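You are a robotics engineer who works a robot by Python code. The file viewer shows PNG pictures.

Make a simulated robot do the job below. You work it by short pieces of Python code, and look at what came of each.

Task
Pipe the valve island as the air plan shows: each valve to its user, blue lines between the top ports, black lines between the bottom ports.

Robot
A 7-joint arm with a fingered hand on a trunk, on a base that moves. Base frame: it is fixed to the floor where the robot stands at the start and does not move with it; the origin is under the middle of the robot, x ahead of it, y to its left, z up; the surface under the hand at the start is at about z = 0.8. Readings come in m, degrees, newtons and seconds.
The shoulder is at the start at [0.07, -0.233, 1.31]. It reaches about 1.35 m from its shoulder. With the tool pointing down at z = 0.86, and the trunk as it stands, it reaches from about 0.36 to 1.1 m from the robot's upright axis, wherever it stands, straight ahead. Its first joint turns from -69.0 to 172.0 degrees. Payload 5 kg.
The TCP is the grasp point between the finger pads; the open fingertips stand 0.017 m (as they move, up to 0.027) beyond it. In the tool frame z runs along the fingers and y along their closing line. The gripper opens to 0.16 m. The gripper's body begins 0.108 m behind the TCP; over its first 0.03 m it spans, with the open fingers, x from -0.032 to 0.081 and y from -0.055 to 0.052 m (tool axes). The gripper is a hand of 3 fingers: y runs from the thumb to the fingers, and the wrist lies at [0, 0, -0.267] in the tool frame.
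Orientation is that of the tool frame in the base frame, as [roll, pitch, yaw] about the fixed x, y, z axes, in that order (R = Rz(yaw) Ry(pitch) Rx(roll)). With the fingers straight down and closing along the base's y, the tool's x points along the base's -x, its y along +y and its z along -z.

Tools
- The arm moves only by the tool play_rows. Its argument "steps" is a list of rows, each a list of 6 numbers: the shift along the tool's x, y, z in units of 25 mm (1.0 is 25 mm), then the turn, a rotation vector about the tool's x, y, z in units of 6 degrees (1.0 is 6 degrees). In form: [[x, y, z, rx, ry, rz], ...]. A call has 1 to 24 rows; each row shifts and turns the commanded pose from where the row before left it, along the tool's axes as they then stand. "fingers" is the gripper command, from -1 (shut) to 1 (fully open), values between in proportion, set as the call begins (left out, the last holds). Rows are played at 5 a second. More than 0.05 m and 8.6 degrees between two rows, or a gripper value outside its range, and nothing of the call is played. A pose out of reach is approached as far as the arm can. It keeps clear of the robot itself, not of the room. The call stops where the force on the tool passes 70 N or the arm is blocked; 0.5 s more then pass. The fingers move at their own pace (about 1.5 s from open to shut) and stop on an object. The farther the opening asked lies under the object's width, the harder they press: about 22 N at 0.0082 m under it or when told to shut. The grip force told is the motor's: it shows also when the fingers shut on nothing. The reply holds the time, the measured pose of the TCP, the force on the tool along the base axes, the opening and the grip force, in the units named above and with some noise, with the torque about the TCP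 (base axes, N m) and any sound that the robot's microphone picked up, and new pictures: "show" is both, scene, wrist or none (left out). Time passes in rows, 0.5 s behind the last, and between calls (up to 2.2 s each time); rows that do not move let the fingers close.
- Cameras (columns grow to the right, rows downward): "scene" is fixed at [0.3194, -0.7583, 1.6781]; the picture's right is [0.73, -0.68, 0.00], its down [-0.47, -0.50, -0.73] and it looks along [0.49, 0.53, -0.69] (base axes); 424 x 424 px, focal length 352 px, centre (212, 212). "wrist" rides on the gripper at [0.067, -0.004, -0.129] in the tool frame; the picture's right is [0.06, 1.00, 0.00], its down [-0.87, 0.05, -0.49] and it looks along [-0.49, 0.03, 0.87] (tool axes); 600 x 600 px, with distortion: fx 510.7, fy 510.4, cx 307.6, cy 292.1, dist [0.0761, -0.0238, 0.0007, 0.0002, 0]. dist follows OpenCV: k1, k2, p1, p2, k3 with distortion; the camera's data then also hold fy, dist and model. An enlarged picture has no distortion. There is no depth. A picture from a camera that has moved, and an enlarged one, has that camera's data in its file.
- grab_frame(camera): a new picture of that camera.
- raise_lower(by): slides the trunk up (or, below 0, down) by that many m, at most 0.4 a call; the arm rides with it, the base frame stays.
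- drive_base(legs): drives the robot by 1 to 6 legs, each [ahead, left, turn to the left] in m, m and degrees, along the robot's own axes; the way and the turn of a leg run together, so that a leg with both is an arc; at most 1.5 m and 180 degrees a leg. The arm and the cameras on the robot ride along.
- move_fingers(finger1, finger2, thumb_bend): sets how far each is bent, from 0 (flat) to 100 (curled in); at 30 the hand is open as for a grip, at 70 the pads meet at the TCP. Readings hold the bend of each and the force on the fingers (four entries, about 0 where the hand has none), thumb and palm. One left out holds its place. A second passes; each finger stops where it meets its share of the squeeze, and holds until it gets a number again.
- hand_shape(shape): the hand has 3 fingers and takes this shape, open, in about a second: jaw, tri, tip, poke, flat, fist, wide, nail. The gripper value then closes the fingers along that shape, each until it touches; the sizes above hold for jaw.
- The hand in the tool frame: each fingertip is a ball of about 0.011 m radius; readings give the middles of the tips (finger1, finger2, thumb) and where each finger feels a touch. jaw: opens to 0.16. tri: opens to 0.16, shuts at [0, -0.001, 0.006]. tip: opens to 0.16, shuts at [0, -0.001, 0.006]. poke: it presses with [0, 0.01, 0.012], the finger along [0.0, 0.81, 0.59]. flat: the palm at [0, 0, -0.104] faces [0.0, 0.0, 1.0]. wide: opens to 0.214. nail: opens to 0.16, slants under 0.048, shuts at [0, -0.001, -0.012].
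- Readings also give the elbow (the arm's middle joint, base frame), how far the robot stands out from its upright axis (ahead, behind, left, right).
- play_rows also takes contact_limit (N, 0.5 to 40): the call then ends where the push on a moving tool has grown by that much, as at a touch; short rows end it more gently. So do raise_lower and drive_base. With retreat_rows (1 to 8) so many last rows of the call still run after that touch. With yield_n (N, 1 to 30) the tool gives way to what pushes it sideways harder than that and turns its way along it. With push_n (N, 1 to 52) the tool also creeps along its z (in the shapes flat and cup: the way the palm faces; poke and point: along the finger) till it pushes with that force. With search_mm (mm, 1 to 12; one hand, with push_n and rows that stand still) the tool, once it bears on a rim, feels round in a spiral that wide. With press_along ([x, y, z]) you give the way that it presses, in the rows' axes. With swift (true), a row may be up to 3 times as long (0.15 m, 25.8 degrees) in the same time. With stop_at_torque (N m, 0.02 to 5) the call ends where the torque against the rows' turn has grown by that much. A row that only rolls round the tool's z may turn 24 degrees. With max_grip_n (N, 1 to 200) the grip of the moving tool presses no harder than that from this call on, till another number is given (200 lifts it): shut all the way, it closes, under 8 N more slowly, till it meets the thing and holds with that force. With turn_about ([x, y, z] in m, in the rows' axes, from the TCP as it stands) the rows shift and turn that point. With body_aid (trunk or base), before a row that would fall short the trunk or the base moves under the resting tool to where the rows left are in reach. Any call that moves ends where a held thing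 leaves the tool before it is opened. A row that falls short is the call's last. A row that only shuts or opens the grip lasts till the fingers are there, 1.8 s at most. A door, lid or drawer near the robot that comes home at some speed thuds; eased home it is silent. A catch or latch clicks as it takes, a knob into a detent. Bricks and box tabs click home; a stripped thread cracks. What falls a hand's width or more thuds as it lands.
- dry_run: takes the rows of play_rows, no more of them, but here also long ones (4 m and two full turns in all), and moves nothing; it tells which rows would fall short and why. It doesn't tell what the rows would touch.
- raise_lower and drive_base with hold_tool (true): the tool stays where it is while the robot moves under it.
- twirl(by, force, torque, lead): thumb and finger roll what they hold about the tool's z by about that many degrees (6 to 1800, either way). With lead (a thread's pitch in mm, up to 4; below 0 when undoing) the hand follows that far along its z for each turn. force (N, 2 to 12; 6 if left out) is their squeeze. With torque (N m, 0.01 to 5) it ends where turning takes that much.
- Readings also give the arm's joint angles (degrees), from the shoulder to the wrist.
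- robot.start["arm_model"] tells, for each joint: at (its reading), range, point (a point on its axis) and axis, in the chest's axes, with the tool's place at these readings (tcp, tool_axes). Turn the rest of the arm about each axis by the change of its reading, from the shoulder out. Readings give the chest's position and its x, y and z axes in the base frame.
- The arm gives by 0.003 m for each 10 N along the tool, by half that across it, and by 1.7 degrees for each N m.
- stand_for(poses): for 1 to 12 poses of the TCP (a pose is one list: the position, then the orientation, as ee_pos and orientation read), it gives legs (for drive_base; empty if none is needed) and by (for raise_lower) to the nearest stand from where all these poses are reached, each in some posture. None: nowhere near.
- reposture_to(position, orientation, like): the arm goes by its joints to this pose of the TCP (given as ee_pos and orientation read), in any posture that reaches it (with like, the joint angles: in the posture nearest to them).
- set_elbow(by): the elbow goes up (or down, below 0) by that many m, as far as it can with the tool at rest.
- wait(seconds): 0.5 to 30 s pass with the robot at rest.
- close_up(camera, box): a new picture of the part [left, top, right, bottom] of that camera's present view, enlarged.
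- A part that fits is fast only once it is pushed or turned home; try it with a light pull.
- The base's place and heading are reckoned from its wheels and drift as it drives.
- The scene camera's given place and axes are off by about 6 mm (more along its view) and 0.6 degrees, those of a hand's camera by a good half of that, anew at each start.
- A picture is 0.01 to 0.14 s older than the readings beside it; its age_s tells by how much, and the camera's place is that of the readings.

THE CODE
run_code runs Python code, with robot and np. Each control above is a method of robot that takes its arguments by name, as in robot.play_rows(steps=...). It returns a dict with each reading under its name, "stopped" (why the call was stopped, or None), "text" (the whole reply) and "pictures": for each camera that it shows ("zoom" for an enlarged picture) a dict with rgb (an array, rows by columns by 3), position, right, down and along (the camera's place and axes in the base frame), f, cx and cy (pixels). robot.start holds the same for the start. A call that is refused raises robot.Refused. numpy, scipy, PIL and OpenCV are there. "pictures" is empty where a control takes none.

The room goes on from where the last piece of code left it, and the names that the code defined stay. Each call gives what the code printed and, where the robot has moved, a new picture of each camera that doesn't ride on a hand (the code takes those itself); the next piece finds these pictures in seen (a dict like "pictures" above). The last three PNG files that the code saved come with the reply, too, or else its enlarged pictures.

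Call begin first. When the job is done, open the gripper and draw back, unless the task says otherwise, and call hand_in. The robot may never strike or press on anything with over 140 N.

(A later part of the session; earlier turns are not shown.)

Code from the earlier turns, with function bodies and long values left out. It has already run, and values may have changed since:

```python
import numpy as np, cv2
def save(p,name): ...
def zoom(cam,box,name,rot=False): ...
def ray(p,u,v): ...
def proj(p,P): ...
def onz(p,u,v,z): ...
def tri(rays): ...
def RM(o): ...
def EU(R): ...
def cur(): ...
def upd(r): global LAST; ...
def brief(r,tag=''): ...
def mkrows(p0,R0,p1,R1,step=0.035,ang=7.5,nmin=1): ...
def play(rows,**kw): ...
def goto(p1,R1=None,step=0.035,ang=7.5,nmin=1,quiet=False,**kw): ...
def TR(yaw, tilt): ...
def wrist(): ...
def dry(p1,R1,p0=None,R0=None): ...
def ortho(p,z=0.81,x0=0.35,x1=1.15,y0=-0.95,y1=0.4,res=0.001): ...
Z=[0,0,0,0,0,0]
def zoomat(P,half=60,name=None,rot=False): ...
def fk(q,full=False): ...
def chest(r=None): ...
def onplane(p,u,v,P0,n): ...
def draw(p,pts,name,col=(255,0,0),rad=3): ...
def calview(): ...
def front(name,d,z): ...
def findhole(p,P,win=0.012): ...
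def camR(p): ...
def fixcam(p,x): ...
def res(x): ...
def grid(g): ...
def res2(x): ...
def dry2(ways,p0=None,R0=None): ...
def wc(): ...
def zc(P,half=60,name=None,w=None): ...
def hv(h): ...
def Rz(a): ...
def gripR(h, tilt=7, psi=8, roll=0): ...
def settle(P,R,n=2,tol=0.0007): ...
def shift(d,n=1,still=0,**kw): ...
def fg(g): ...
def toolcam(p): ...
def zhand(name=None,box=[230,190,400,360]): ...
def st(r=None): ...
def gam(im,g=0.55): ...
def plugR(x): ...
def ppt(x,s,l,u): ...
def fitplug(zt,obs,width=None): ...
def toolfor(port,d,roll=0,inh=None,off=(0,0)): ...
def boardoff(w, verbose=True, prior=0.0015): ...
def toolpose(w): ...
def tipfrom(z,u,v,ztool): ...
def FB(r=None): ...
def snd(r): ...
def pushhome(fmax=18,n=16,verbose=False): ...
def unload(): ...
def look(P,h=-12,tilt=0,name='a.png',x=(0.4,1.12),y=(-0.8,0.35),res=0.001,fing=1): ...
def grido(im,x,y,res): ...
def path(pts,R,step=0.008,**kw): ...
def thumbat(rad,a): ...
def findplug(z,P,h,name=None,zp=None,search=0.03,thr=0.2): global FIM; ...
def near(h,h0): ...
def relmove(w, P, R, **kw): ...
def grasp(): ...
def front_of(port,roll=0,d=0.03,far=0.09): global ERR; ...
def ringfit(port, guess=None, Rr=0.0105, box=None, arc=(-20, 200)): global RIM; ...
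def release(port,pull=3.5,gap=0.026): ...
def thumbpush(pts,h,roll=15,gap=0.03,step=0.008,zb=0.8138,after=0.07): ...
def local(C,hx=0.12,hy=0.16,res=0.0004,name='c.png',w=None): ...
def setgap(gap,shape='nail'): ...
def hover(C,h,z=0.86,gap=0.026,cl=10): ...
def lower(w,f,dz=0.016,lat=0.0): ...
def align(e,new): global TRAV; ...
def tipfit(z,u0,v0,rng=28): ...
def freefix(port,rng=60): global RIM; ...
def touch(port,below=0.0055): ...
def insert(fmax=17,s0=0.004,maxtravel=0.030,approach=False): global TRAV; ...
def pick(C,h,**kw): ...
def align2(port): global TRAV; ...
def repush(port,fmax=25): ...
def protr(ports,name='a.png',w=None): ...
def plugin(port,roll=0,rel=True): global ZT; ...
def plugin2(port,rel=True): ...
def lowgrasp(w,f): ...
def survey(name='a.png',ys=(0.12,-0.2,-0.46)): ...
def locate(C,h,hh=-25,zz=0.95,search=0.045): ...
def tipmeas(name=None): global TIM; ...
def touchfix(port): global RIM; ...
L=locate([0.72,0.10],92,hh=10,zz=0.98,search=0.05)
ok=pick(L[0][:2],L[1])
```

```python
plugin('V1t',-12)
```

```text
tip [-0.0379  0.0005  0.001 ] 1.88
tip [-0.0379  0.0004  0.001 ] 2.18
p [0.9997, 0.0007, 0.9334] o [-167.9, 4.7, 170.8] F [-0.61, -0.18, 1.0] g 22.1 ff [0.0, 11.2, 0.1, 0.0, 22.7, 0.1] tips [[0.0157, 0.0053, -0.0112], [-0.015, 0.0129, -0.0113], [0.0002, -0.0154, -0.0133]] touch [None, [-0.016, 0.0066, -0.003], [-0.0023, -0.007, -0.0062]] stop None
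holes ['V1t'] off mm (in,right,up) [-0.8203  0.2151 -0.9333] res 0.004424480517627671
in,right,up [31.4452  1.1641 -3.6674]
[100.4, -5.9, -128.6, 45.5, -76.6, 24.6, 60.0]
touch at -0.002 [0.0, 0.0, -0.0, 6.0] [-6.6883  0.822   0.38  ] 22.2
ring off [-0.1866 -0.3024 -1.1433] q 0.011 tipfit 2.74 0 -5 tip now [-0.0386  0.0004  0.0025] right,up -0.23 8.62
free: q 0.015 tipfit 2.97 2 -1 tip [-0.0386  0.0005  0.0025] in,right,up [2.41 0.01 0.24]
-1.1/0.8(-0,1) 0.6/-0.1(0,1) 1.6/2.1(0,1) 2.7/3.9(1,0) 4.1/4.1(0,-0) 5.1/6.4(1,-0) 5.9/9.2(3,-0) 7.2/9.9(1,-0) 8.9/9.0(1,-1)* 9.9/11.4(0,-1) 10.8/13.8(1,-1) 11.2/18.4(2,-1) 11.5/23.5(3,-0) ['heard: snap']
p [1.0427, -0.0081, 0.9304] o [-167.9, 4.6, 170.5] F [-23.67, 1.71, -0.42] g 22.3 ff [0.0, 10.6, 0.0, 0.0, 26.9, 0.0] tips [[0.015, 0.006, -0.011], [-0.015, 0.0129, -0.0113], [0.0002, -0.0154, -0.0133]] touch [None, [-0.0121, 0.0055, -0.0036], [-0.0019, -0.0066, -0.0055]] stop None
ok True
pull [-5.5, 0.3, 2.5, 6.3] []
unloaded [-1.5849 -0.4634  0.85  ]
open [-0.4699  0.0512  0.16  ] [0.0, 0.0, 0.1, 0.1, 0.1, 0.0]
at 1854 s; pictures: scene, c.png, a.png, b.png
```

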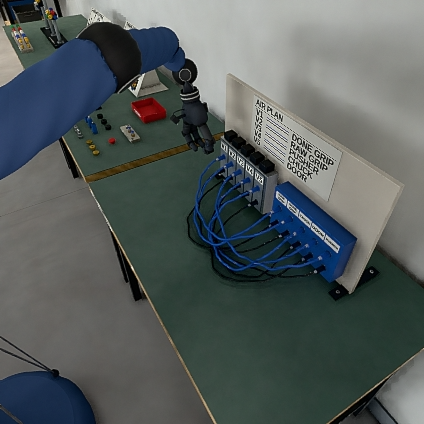

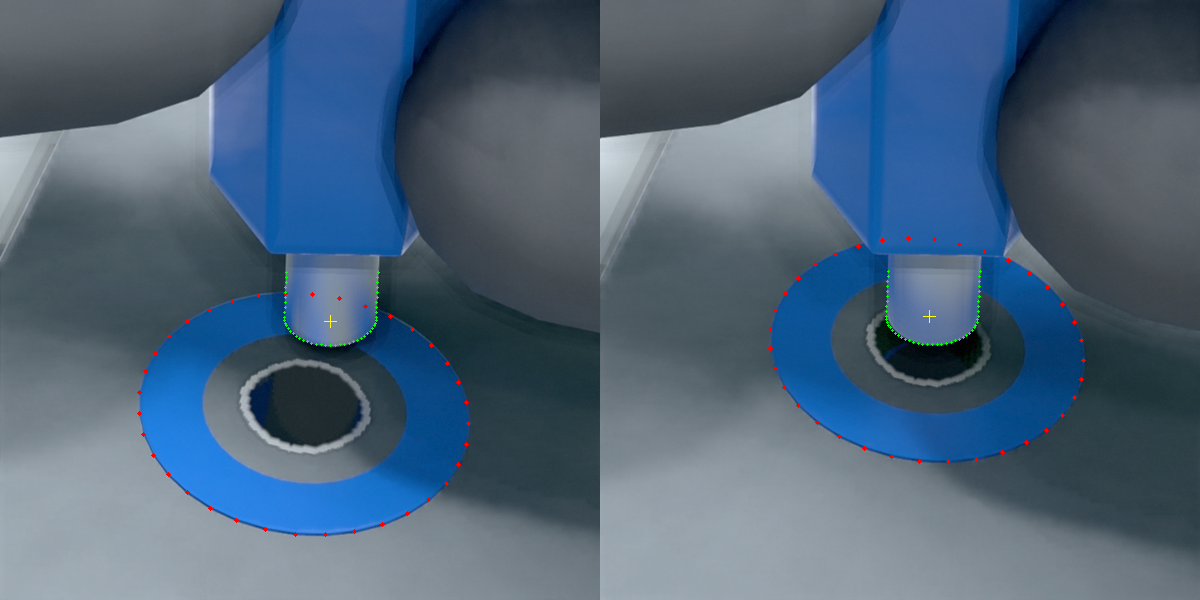

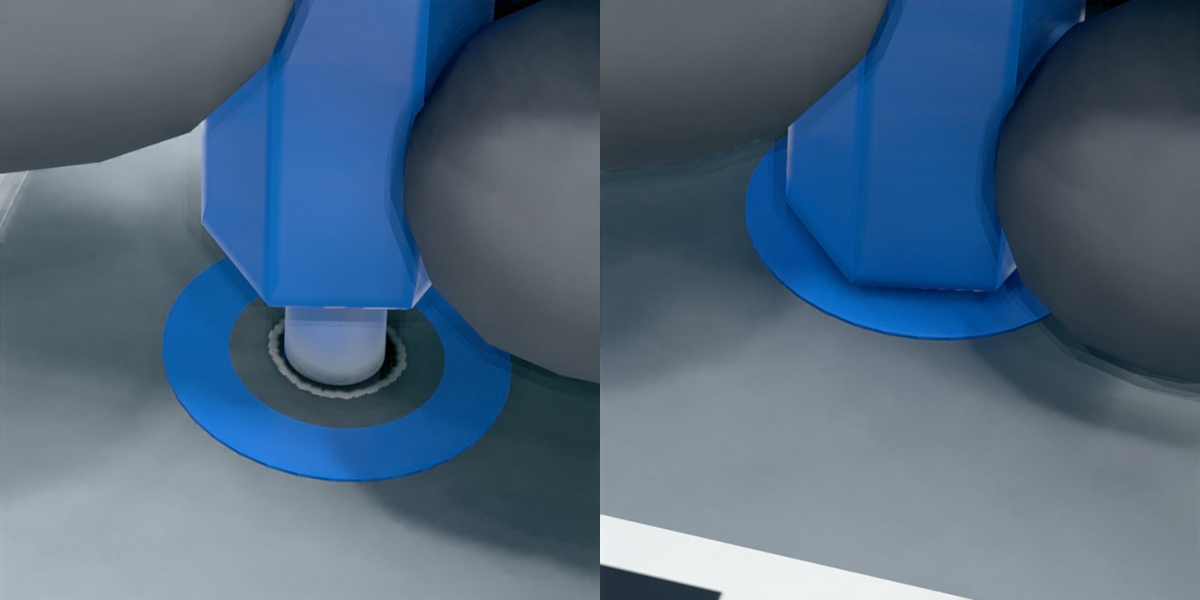

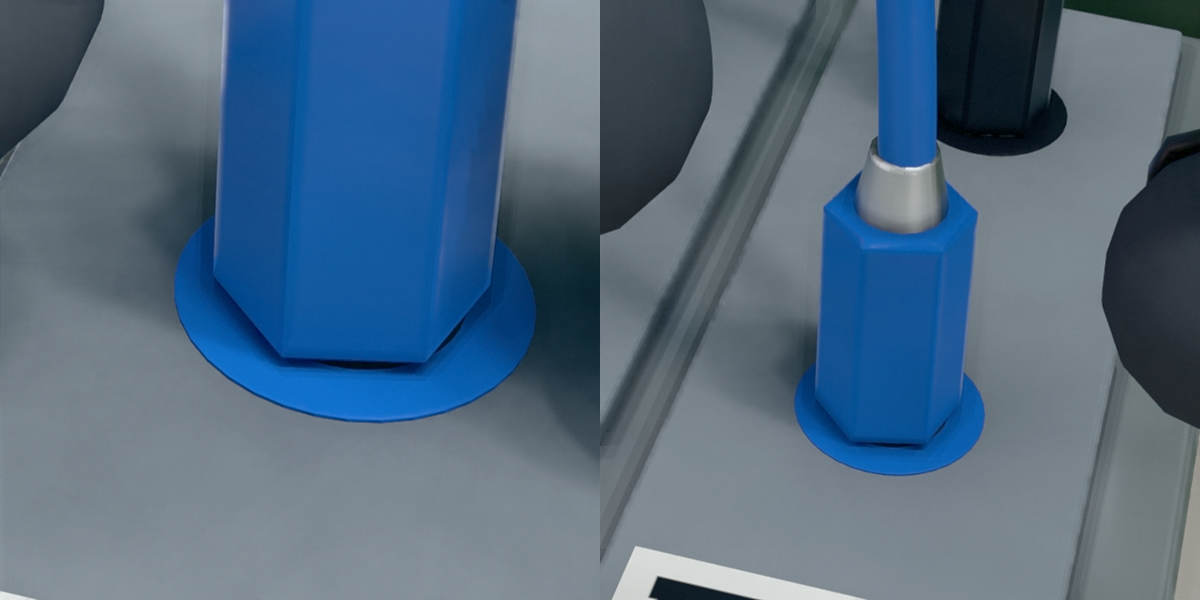

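```python
import inspect
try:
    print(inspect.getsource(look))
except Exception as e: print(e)
goto([0.88,0.0,1.08],TR(-12,0),quiet=True)
r=look([0.70,-0.2,1.18],-12,-8,None)
print(type(r))
from PIL import Image
g=robot.grab_frame(camera='wrist')['pictures']['wrist']
Image.fromarray(g['rgb']).resize((1000,1000),Image.LANCZOS).save('a.png')
z=robot.close_up(camera='scene',box=[170,110,370,310])['pictures']['zoom']
Image.fromarray(z['rgb']).save('b.png')
st()
```

```text
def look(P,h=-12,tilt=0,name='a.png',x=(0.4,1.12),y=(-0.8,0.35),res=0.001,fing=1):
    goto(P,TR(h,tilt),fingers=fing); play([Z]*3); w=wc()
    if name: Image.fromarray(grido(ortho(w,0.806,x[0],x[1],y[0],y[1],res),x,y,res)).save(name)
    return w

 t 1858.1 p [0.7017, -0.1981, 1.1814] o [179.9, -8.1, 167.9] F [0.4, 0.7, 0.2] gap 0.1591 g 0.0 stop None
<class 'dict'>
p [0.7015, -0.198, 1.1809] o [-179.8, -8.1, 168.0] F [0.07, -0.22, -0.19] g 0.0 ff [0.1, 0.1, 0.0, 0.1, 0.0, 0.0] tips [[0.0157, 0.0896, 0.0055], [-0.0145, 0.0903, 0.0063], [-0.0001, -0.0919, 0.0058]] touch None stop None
at 1859 s; pictures: scene, a.png, b.png
```

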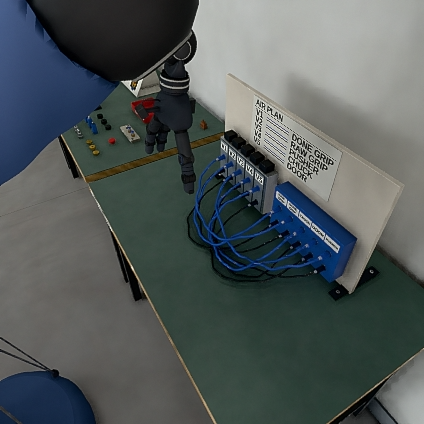

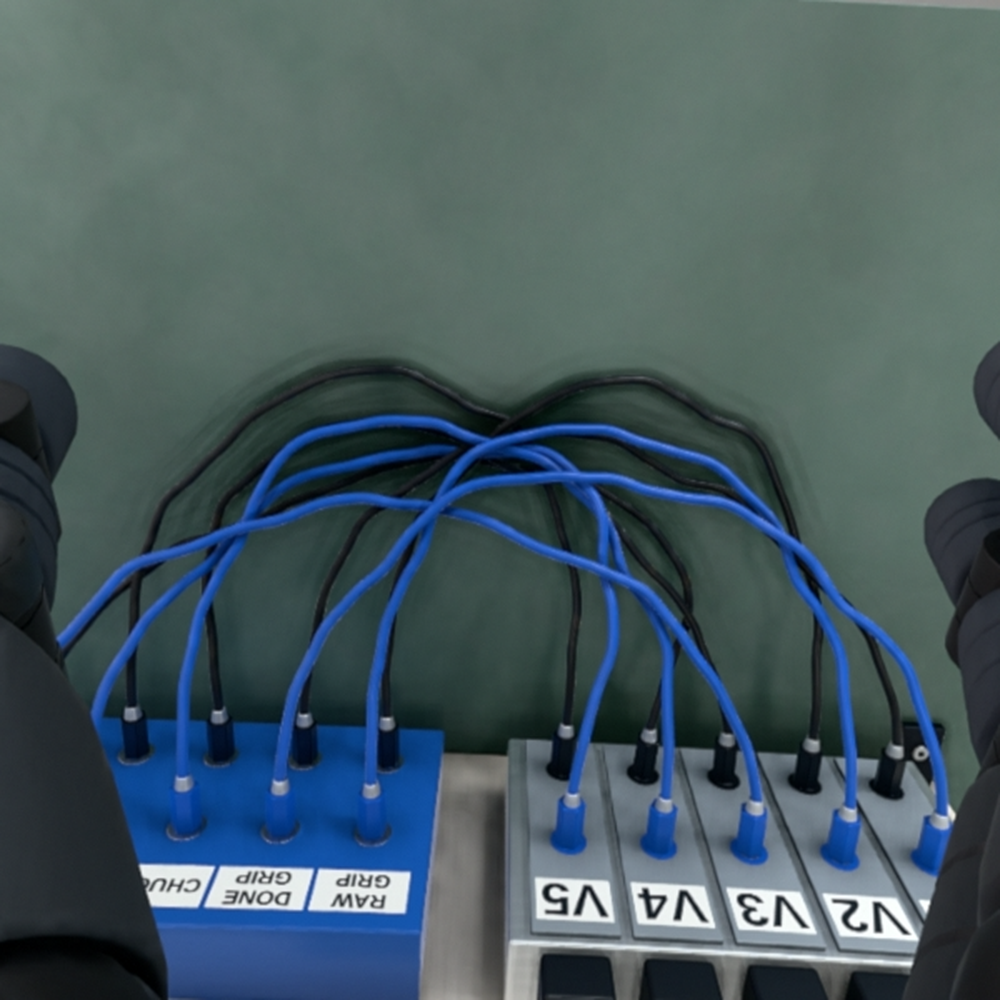

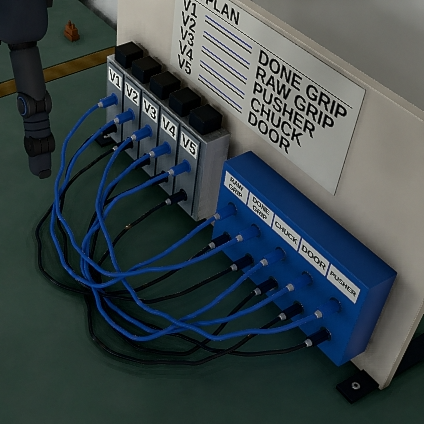

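```python
def up(z,s=900): return np.array(Image.fromarray(z['rgb']).resize((s,s),Image.LANCZOS).rotate(180))
zp=robot.close_up(camera='scene',box=[245,90,350,195])['pictures']['zoom']
Image.fromarray(zp['rgb']).resize((848,848),Image.LANCZOS).save('c.png')
look([0.80,-0.38,1.13],-12,-8,None)
z1=robot.close_up(camera='wrist',box=[100,220,480,600])['pictures']['zoom']
Image.fromarray(up(z1)).save('a.png')
look([0.84,-0.07,1.13],-12,-8,None)
z2=robot.close_up(camera='wrist',box=[100,220,480,600])['pictures']['zoom']
Image.fromarray(up(z2)).save('b.png')
```

```text
t 1861.4 p [0.8006, -0.3824, 1.1291] o [-179.8, -8.1, 168.0] F [-0.4, -0.2, 0.0] gap 0.1591 g 0.0 stop None
 t 1864.5 p [0.8379, -0.0686, 1.1309] o [179.7, -8.0, 167.9] F [0.6, -0.4, 0.0] gap 0.1591 g 0.1 stop None
at 1865 s; pictures: scene, c.png, a.png, b.png
```

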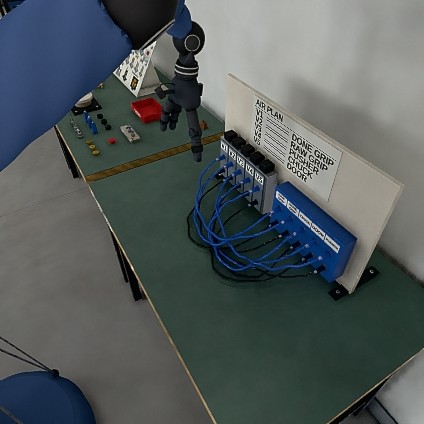

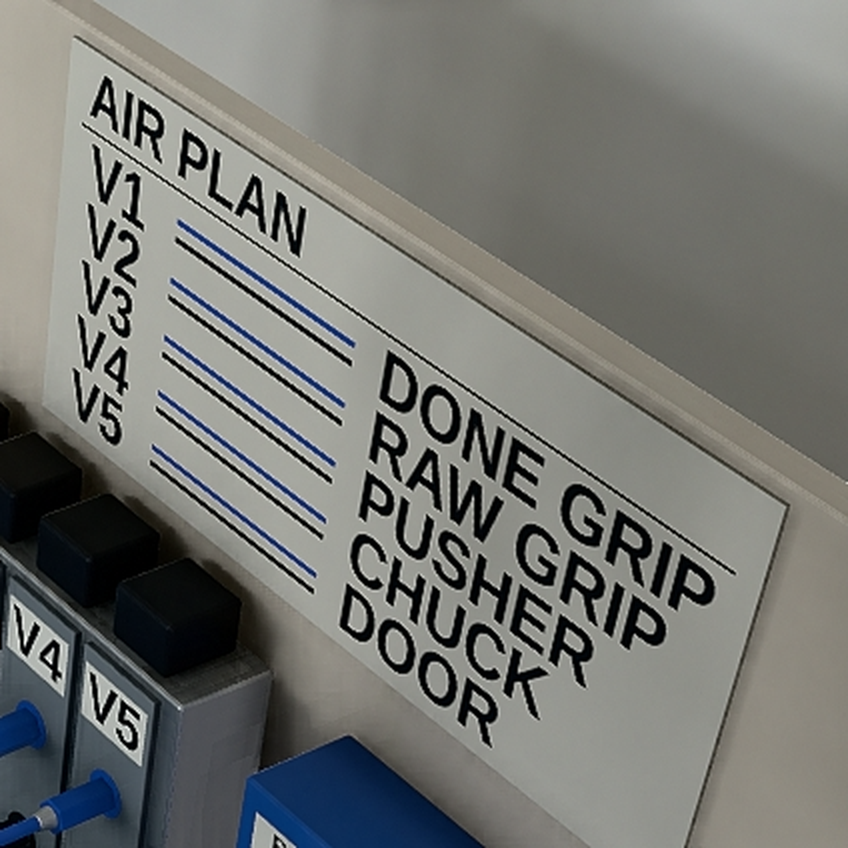

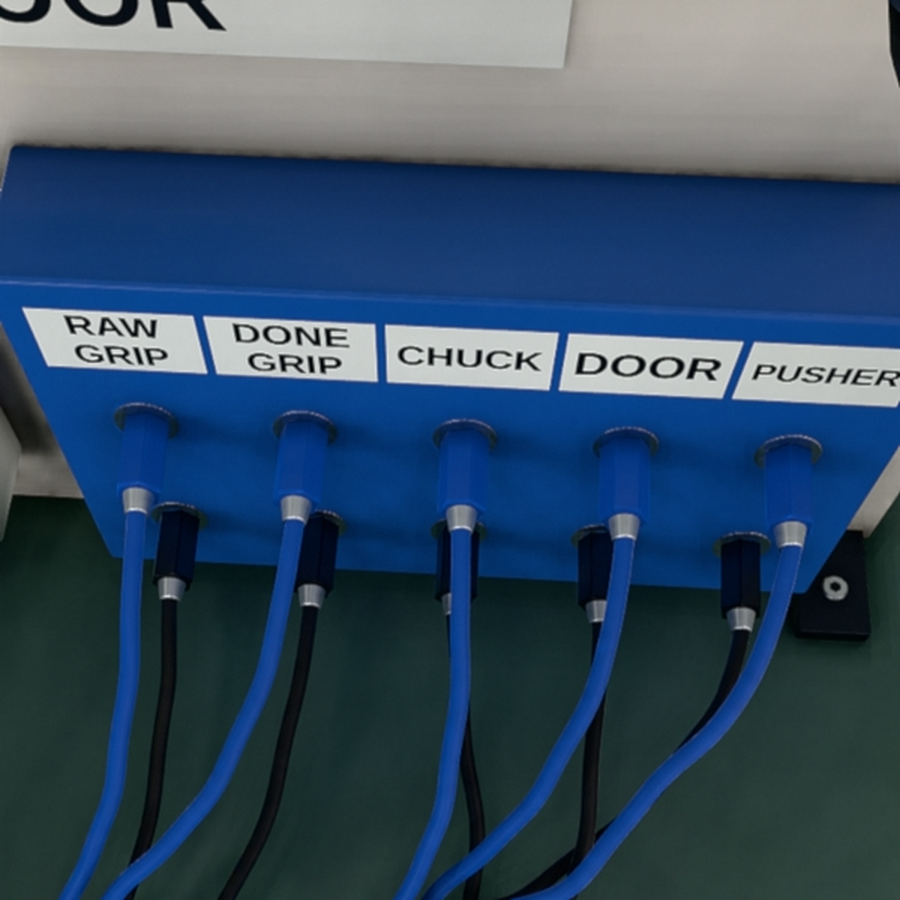

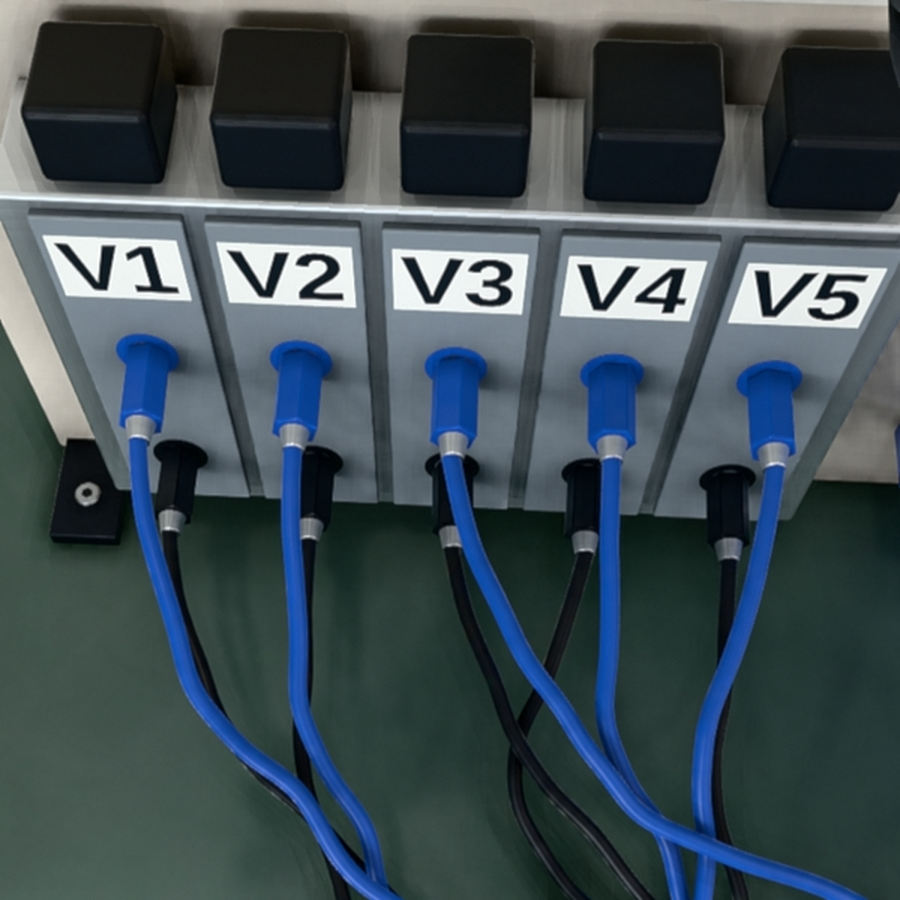

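```python
w=look([0.86,-0.22,1.17],-12,5,None)
z1=robot.close_up(camera='wrist',box=[90,120,530,560])['pictures']['zoom']
Image.fromarray(up(z1,1100)).save('a.png')
w=look([0.66,-0.2,1.10],-12,-12,None)
z2=robot.close_up(camera='wrist',box=[110,170,510,570])['pictures']['zoom']
Image.fromarray(up(z2,1100)).save('b.png')
z=robot.close_up(camera='scene',box=[180,150,335,305])['pictures']['zoom']
Image.fromarray(z['rgb']).resize((1000,1000),Image.LANCZOS).save('c.png')
```

```text
t 1866.7 p [0.8605, -0.2193, 1.1723] o [179.8, 4.8, 168.0] F [0.1, -0.1, -0.3] gap 0.1592 g 0.0 stop None
 t 1869.9 p [0.6609, -0.2008, 1.0994] o [-180.0, -12.0, 168.0] F [0.0, -0.6, -0.3] gap 0.1592 g 0.1 stop None
at 1871 s; pictures: scene, a.png, b.png, c.png
```

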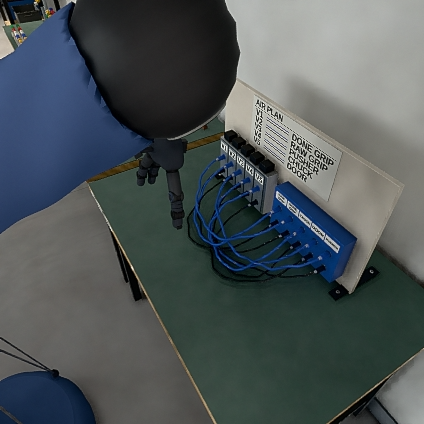

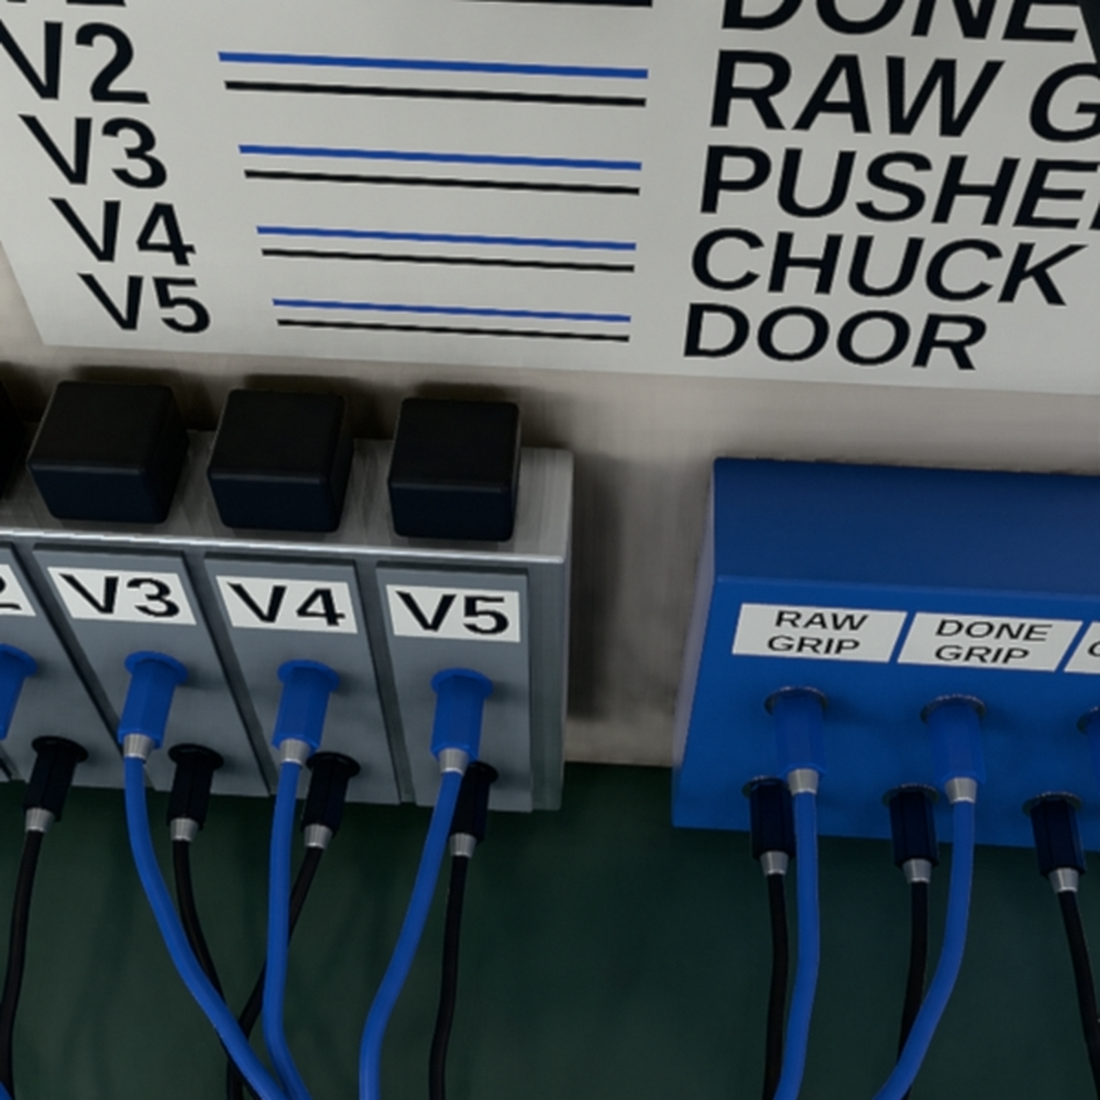

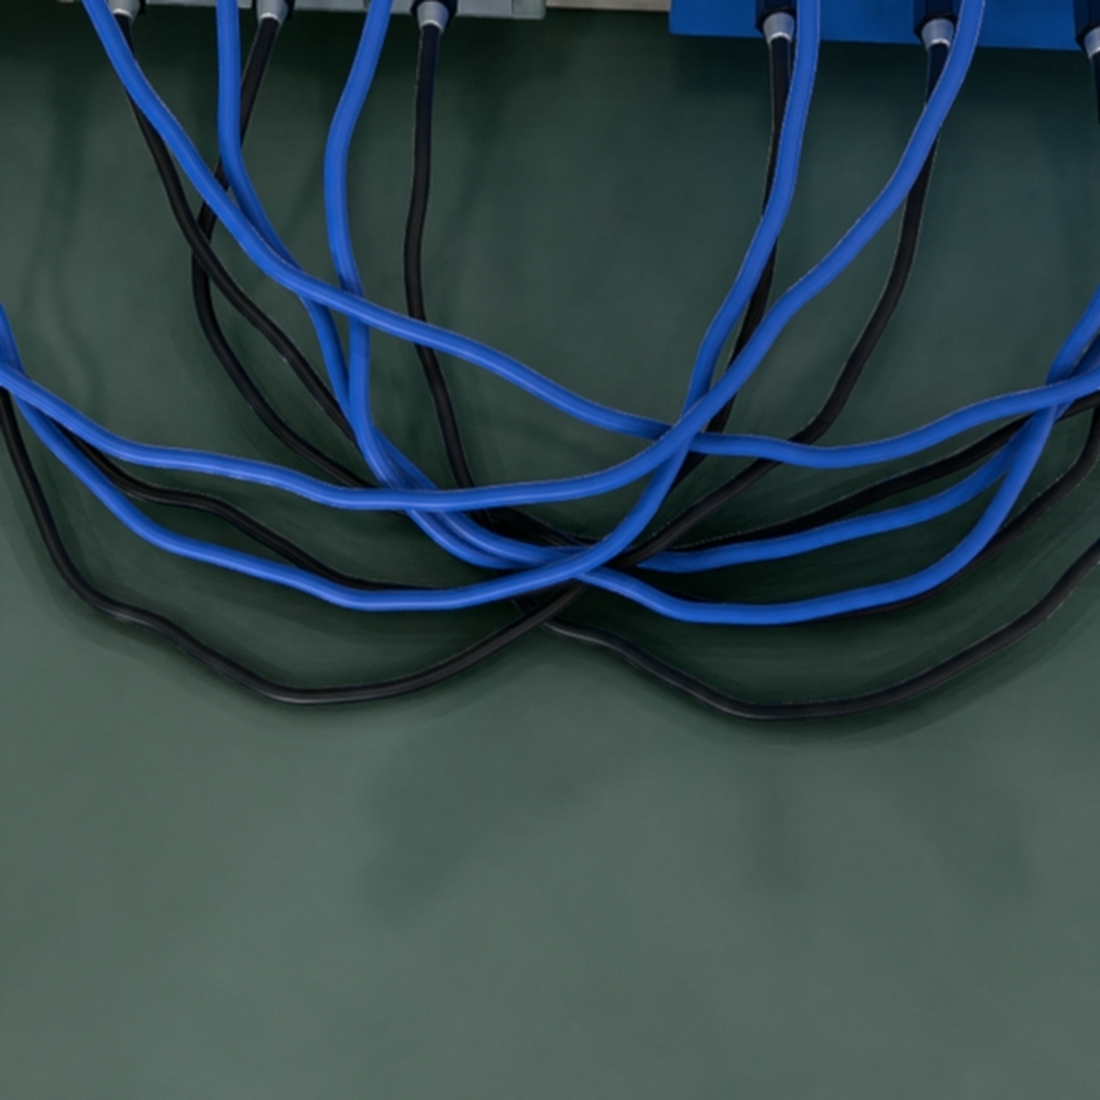

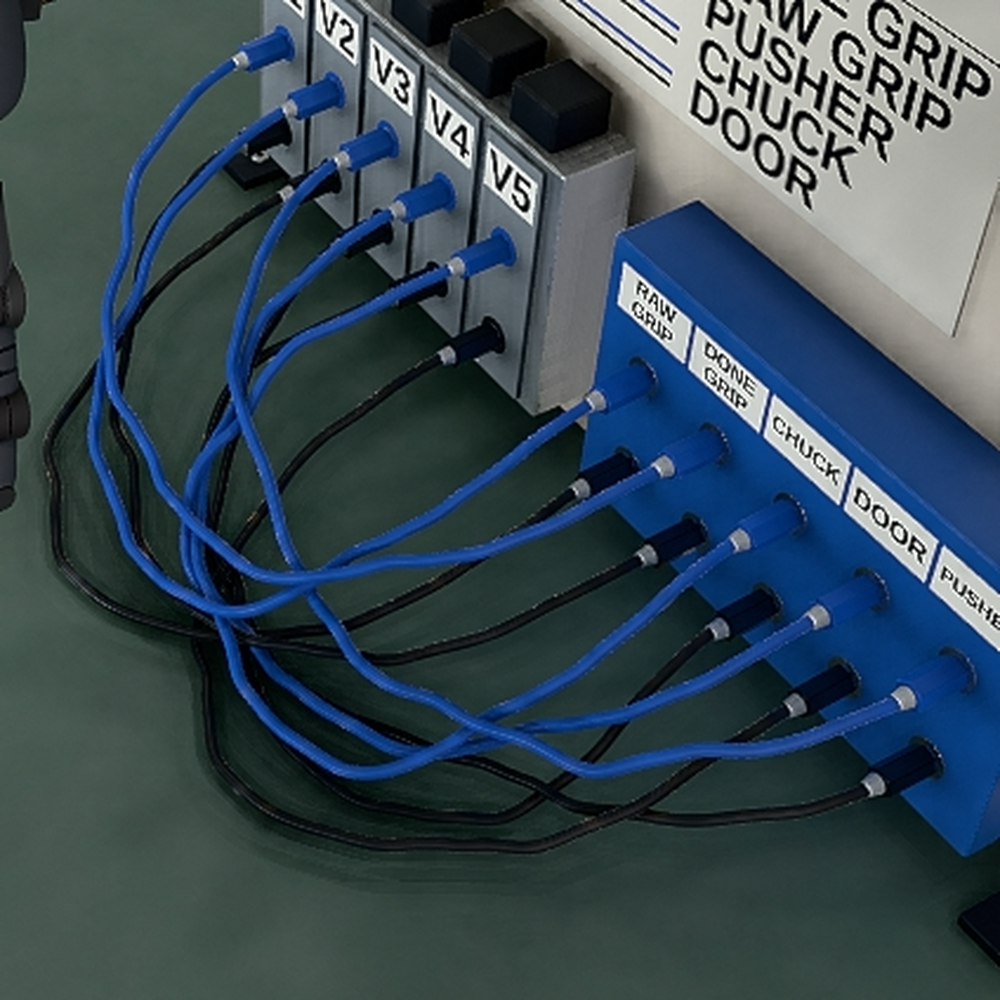

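```python
w=look([0.74,-0.06,1.08],-12,-5,None)
z1=robot.close_up(camera='wrist',box=[110,150,510,550])['pictures']['zoom']
Image.fromarray(up(z1,1100)).save('a.png')
w=look([0.78,0.06,1.08],-35,-5,None)
z2=robot.close_up(camera='wrist',box=[110,150,510,550])['pictures']['zoom']
Image.fromarray(up(z2,1100)).save('b.png')
z=robot.close_up(camera='scene',box=[180,170,250,240])['pictures']['zoom']
Image.fromarray(z['rgb']).resize((1000,1000),Image.LANCZOS).save('c.png')
```

```text
t 1872.2 p [0.7402, -0.0623, 1.0795] o [-179.9, -5.1, 168.0] F [-0.3, 0.7, 0.2] gap 0.1592 g 0.0 stop None
 t 1874.2 p [0.7794, 0.0625, 1.0787] o [-179.8, -5.2, 144.8] F [-0.3, 0.7, -0.4] gap 0.1592 g 0.0 stop None
at 1875 s; pictures: scene, a.png, b.png, c.png
```

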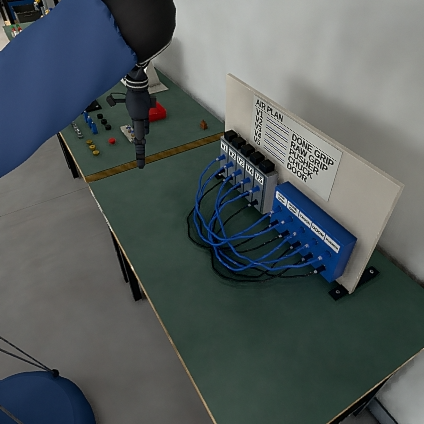

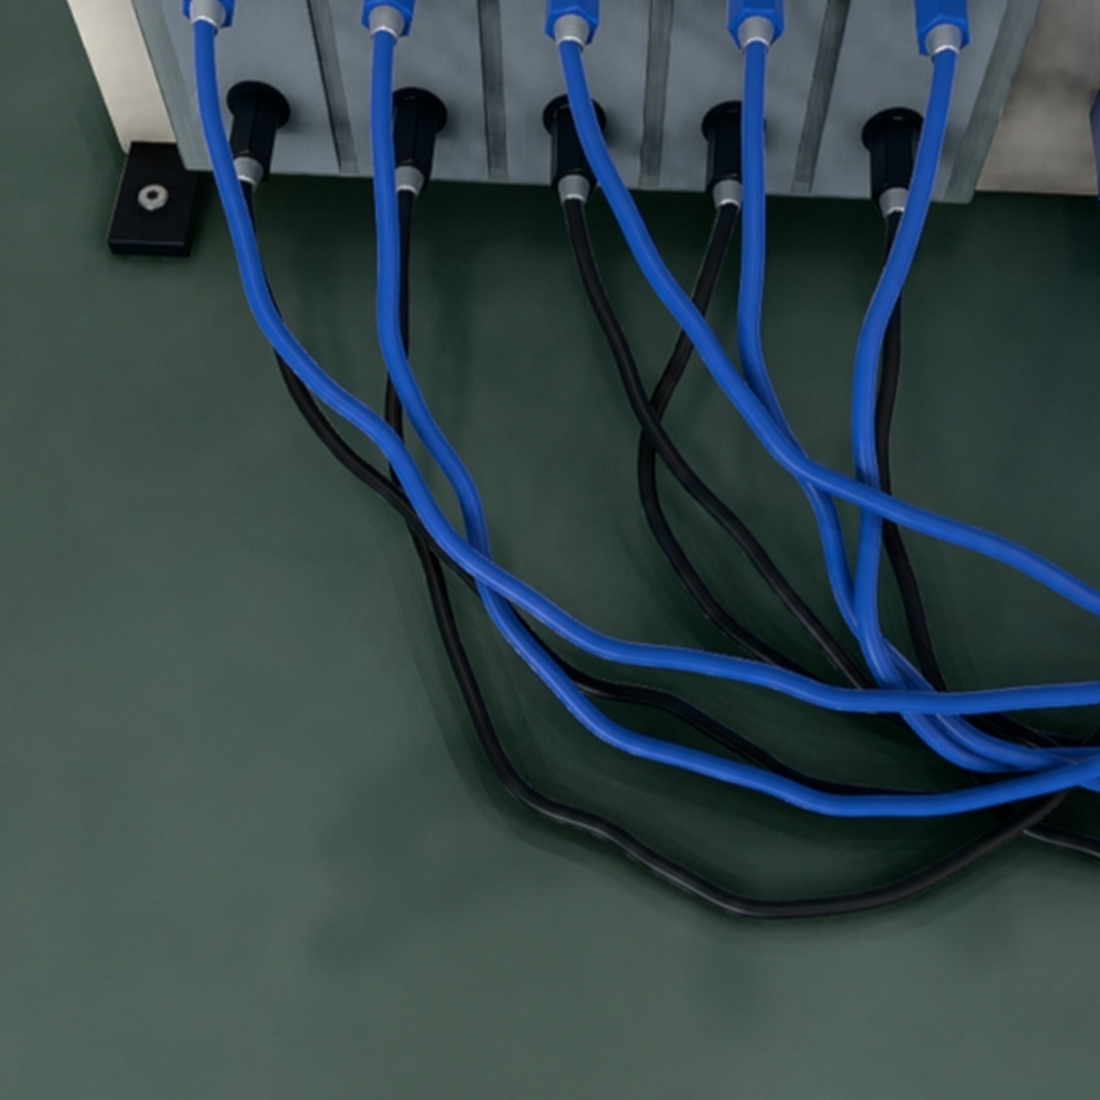

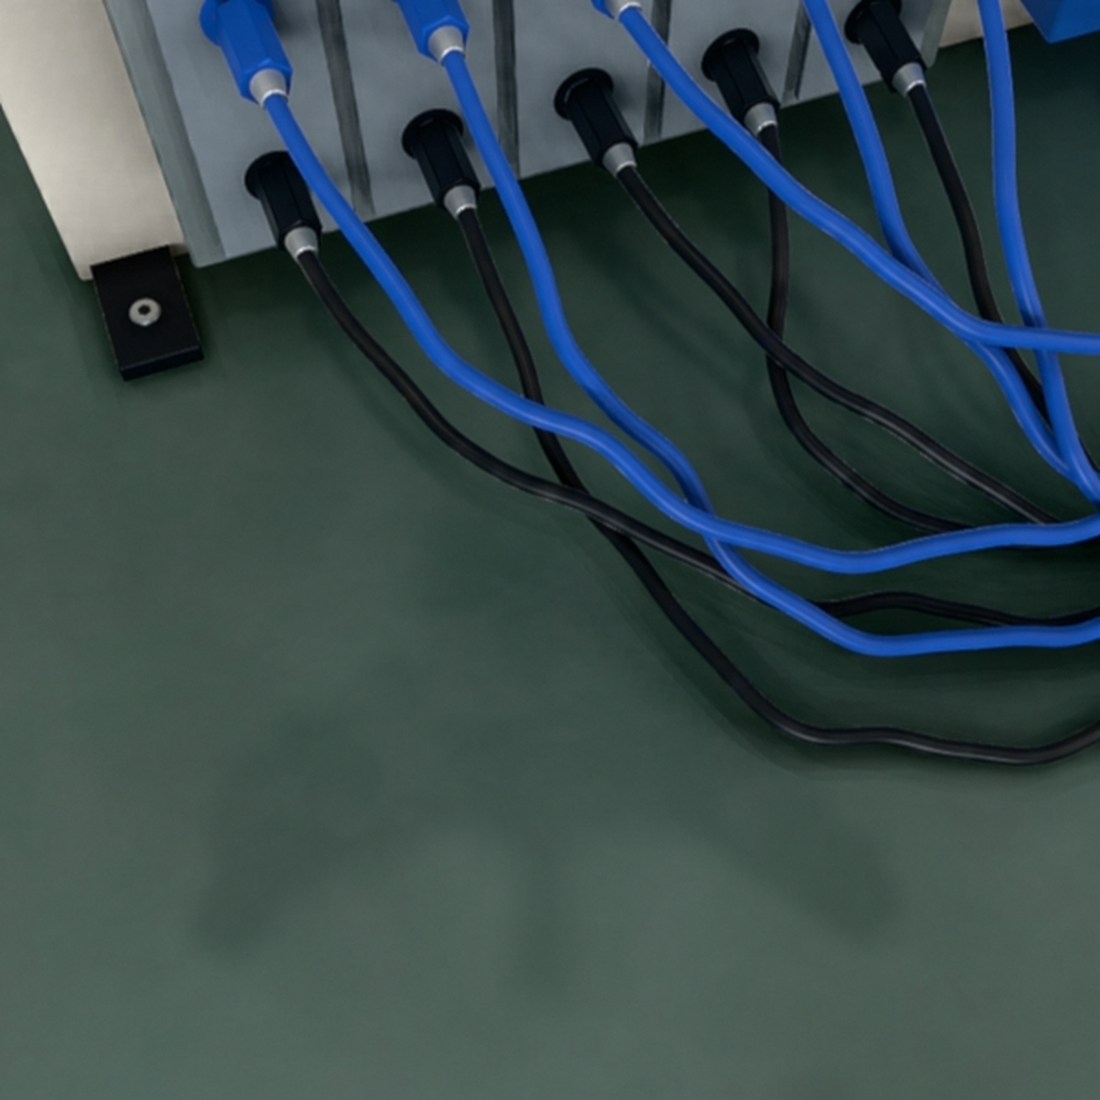

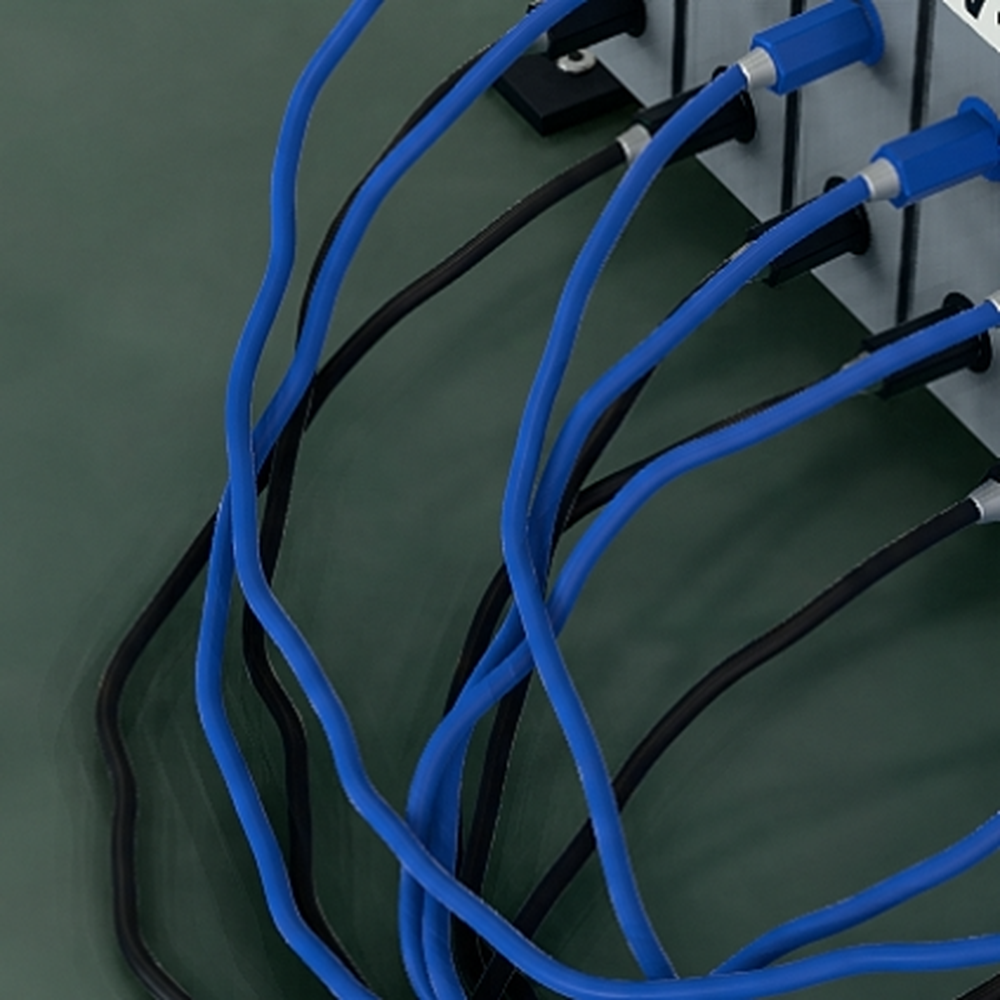

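```python
def zoomat(P,half,name,s=1000):
    w=wc()
    d=np.array(P)-np.array(w['position'])
    x=d@np.array(w['right']);y=d@np.array(w['down']);zz=d@np.array(w['along'])
    u=w['cx']+w['f']*x/zz; v=w['cy']+w['f']*y/zz
    h=half*w['f']/zz
    box=[int(max(0,u-h)),int(max(0,v-h)),int(min(600,u+h)),int(min(600,v+h))]
    z=robot.close_up(camera='wrist',box=box)['pictures']['zoom']
    im=(255*(z['rgb']/255.)**0.65).astype(np.uint8)
    Image.fromarray(im).resize((s,int(s*im.shape[0]/im.shape[1])),Image.LANCZOS).rotate(180).save(name)
    print(box)
C=[0.83,-0.19,0.81]
look([0.80,-0.18,1.03],-12,12,None); zoomat(C,0.08,'a.png')
look([0.72,-0.28,1.03],15,0,None); zoomat(C,0.08,'b.png')
look([0.70,-0.10,1.0],-40,-8,None); zoomat(C,0.08,'c.png')
```

```text
t 1877.1 p [0.7987, -0.1805, 1.0351] o [-179.7, 12.3, 168.1] F [0.1, 0.6, -0.7] gap 0.1592 g 0.0 stop None
[187, 0, 428, 216]
 t 1879.2 p [0.7195, -0.2802, 1.0268] o [180.0, 0.0, -164.5] F [0.7, -0.4, 0.5] gap 0.1592 g 0.1 stop None
[272, 196, 474, 398]
 t 1882.5 p [0.7038, -0.0986, 0.9996] o [-179.8, -8.3, 140.0] F [0.1, 1.1, 0.3] gap 0.1592 g 0.1 stop None
[205, 280, 419, 495]
at 1883 s; pictures: scene, a.png, b.png, c.png
```

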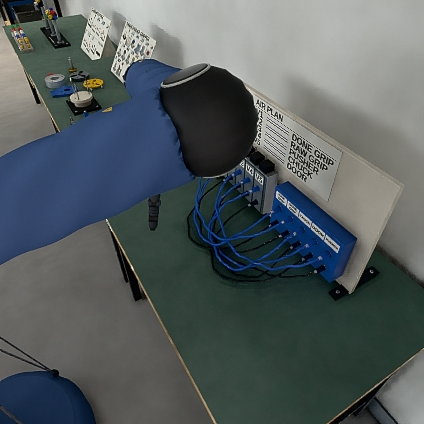

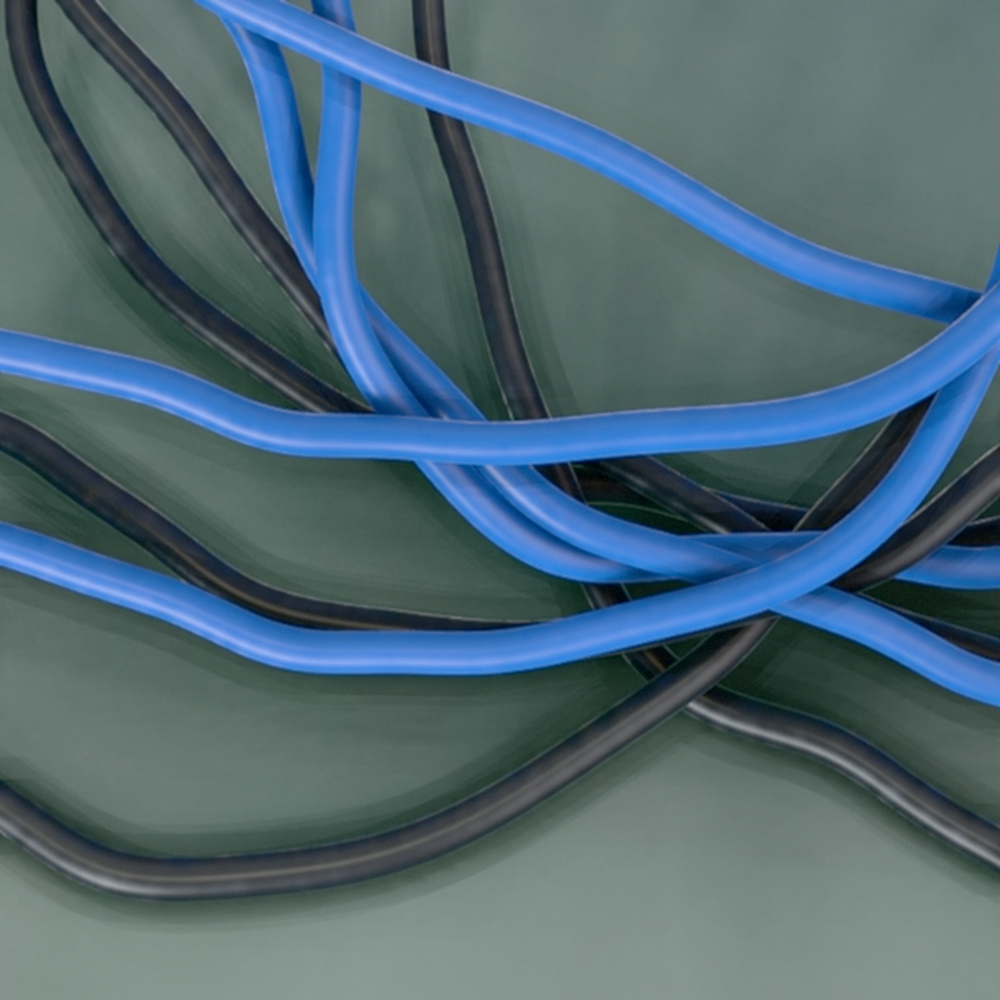

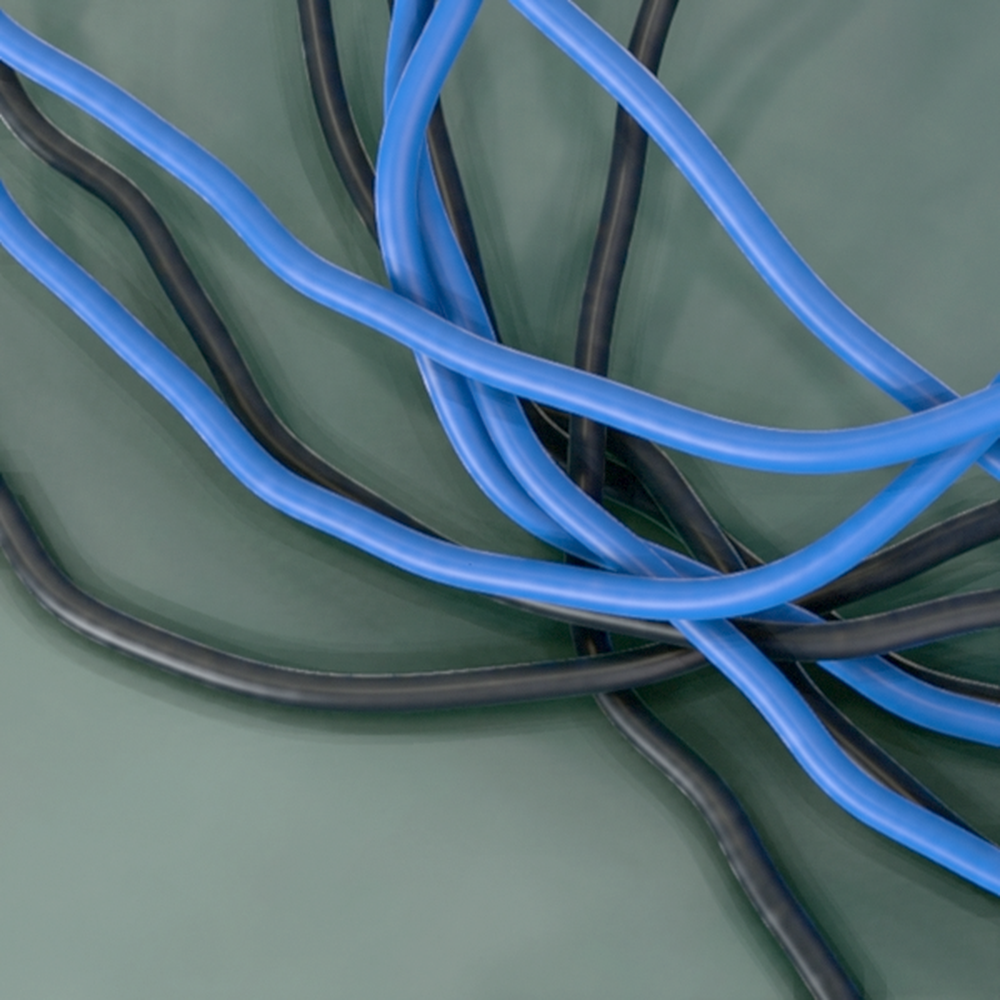

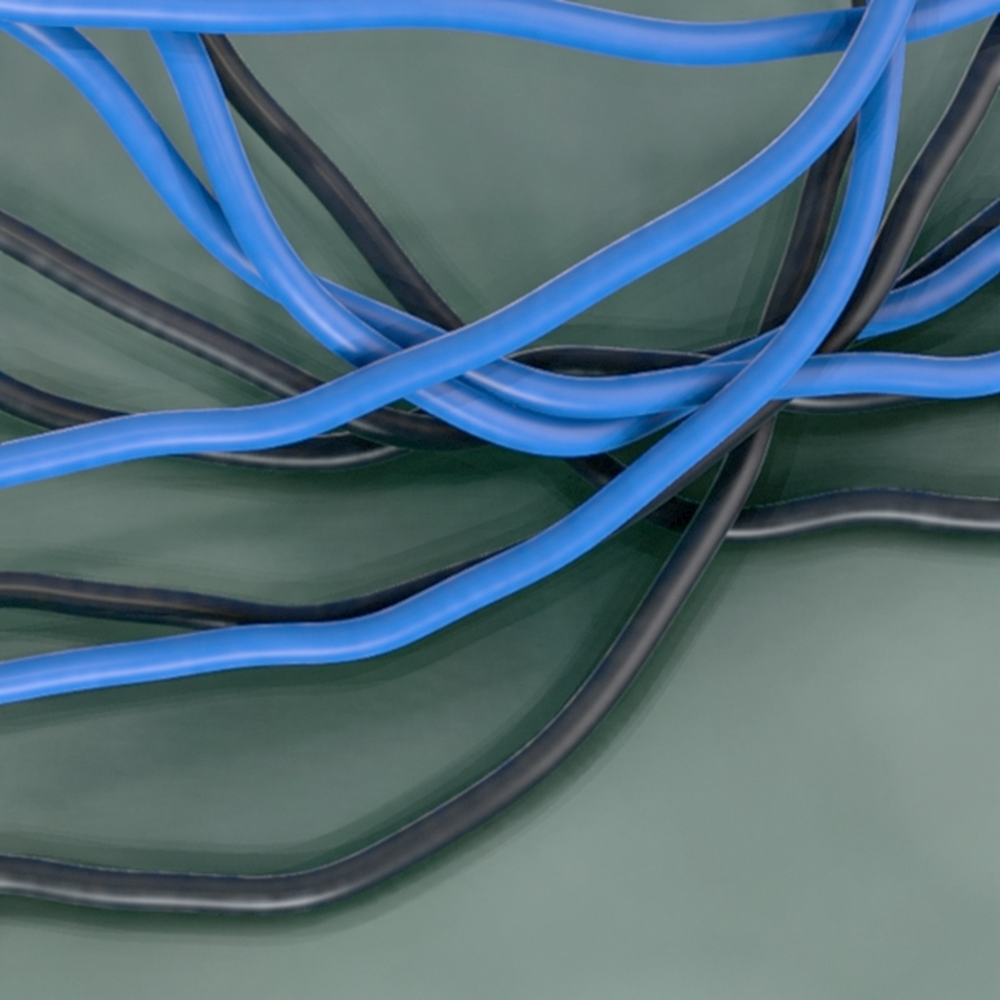

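```python
goto([0.66,-0.05,1.2],TR(-12,0),quiet=True)
robot.hand_shape(shape='jaw')
play([Z]*3,fingers=1)
robot.wait(seconds=3)
z=robot.close_up(camera='scene',box=[175,120,365,310])['pictures']['zoom']
Image.fromarray(z['rgb']).resize((900,900),Image.LANCZOS).save('a.png')
st()
```

```text
p [0.657, -0.0503, 1.2009] o [-179.8, 0.1, 167.9] F [0.21, 0.19, -0.03] g 0.0 ff [0.1, 0.1, 0.1, 0.1, 0.0, 0.0] tips [[0.0157, 0.0896, 0.0055], [-0.0145, 0.0903, 0.0063], [-0.0001, -0.0919, 0.0058]] touch None stop None
at 1890 s; pictures: scene, a.png
```

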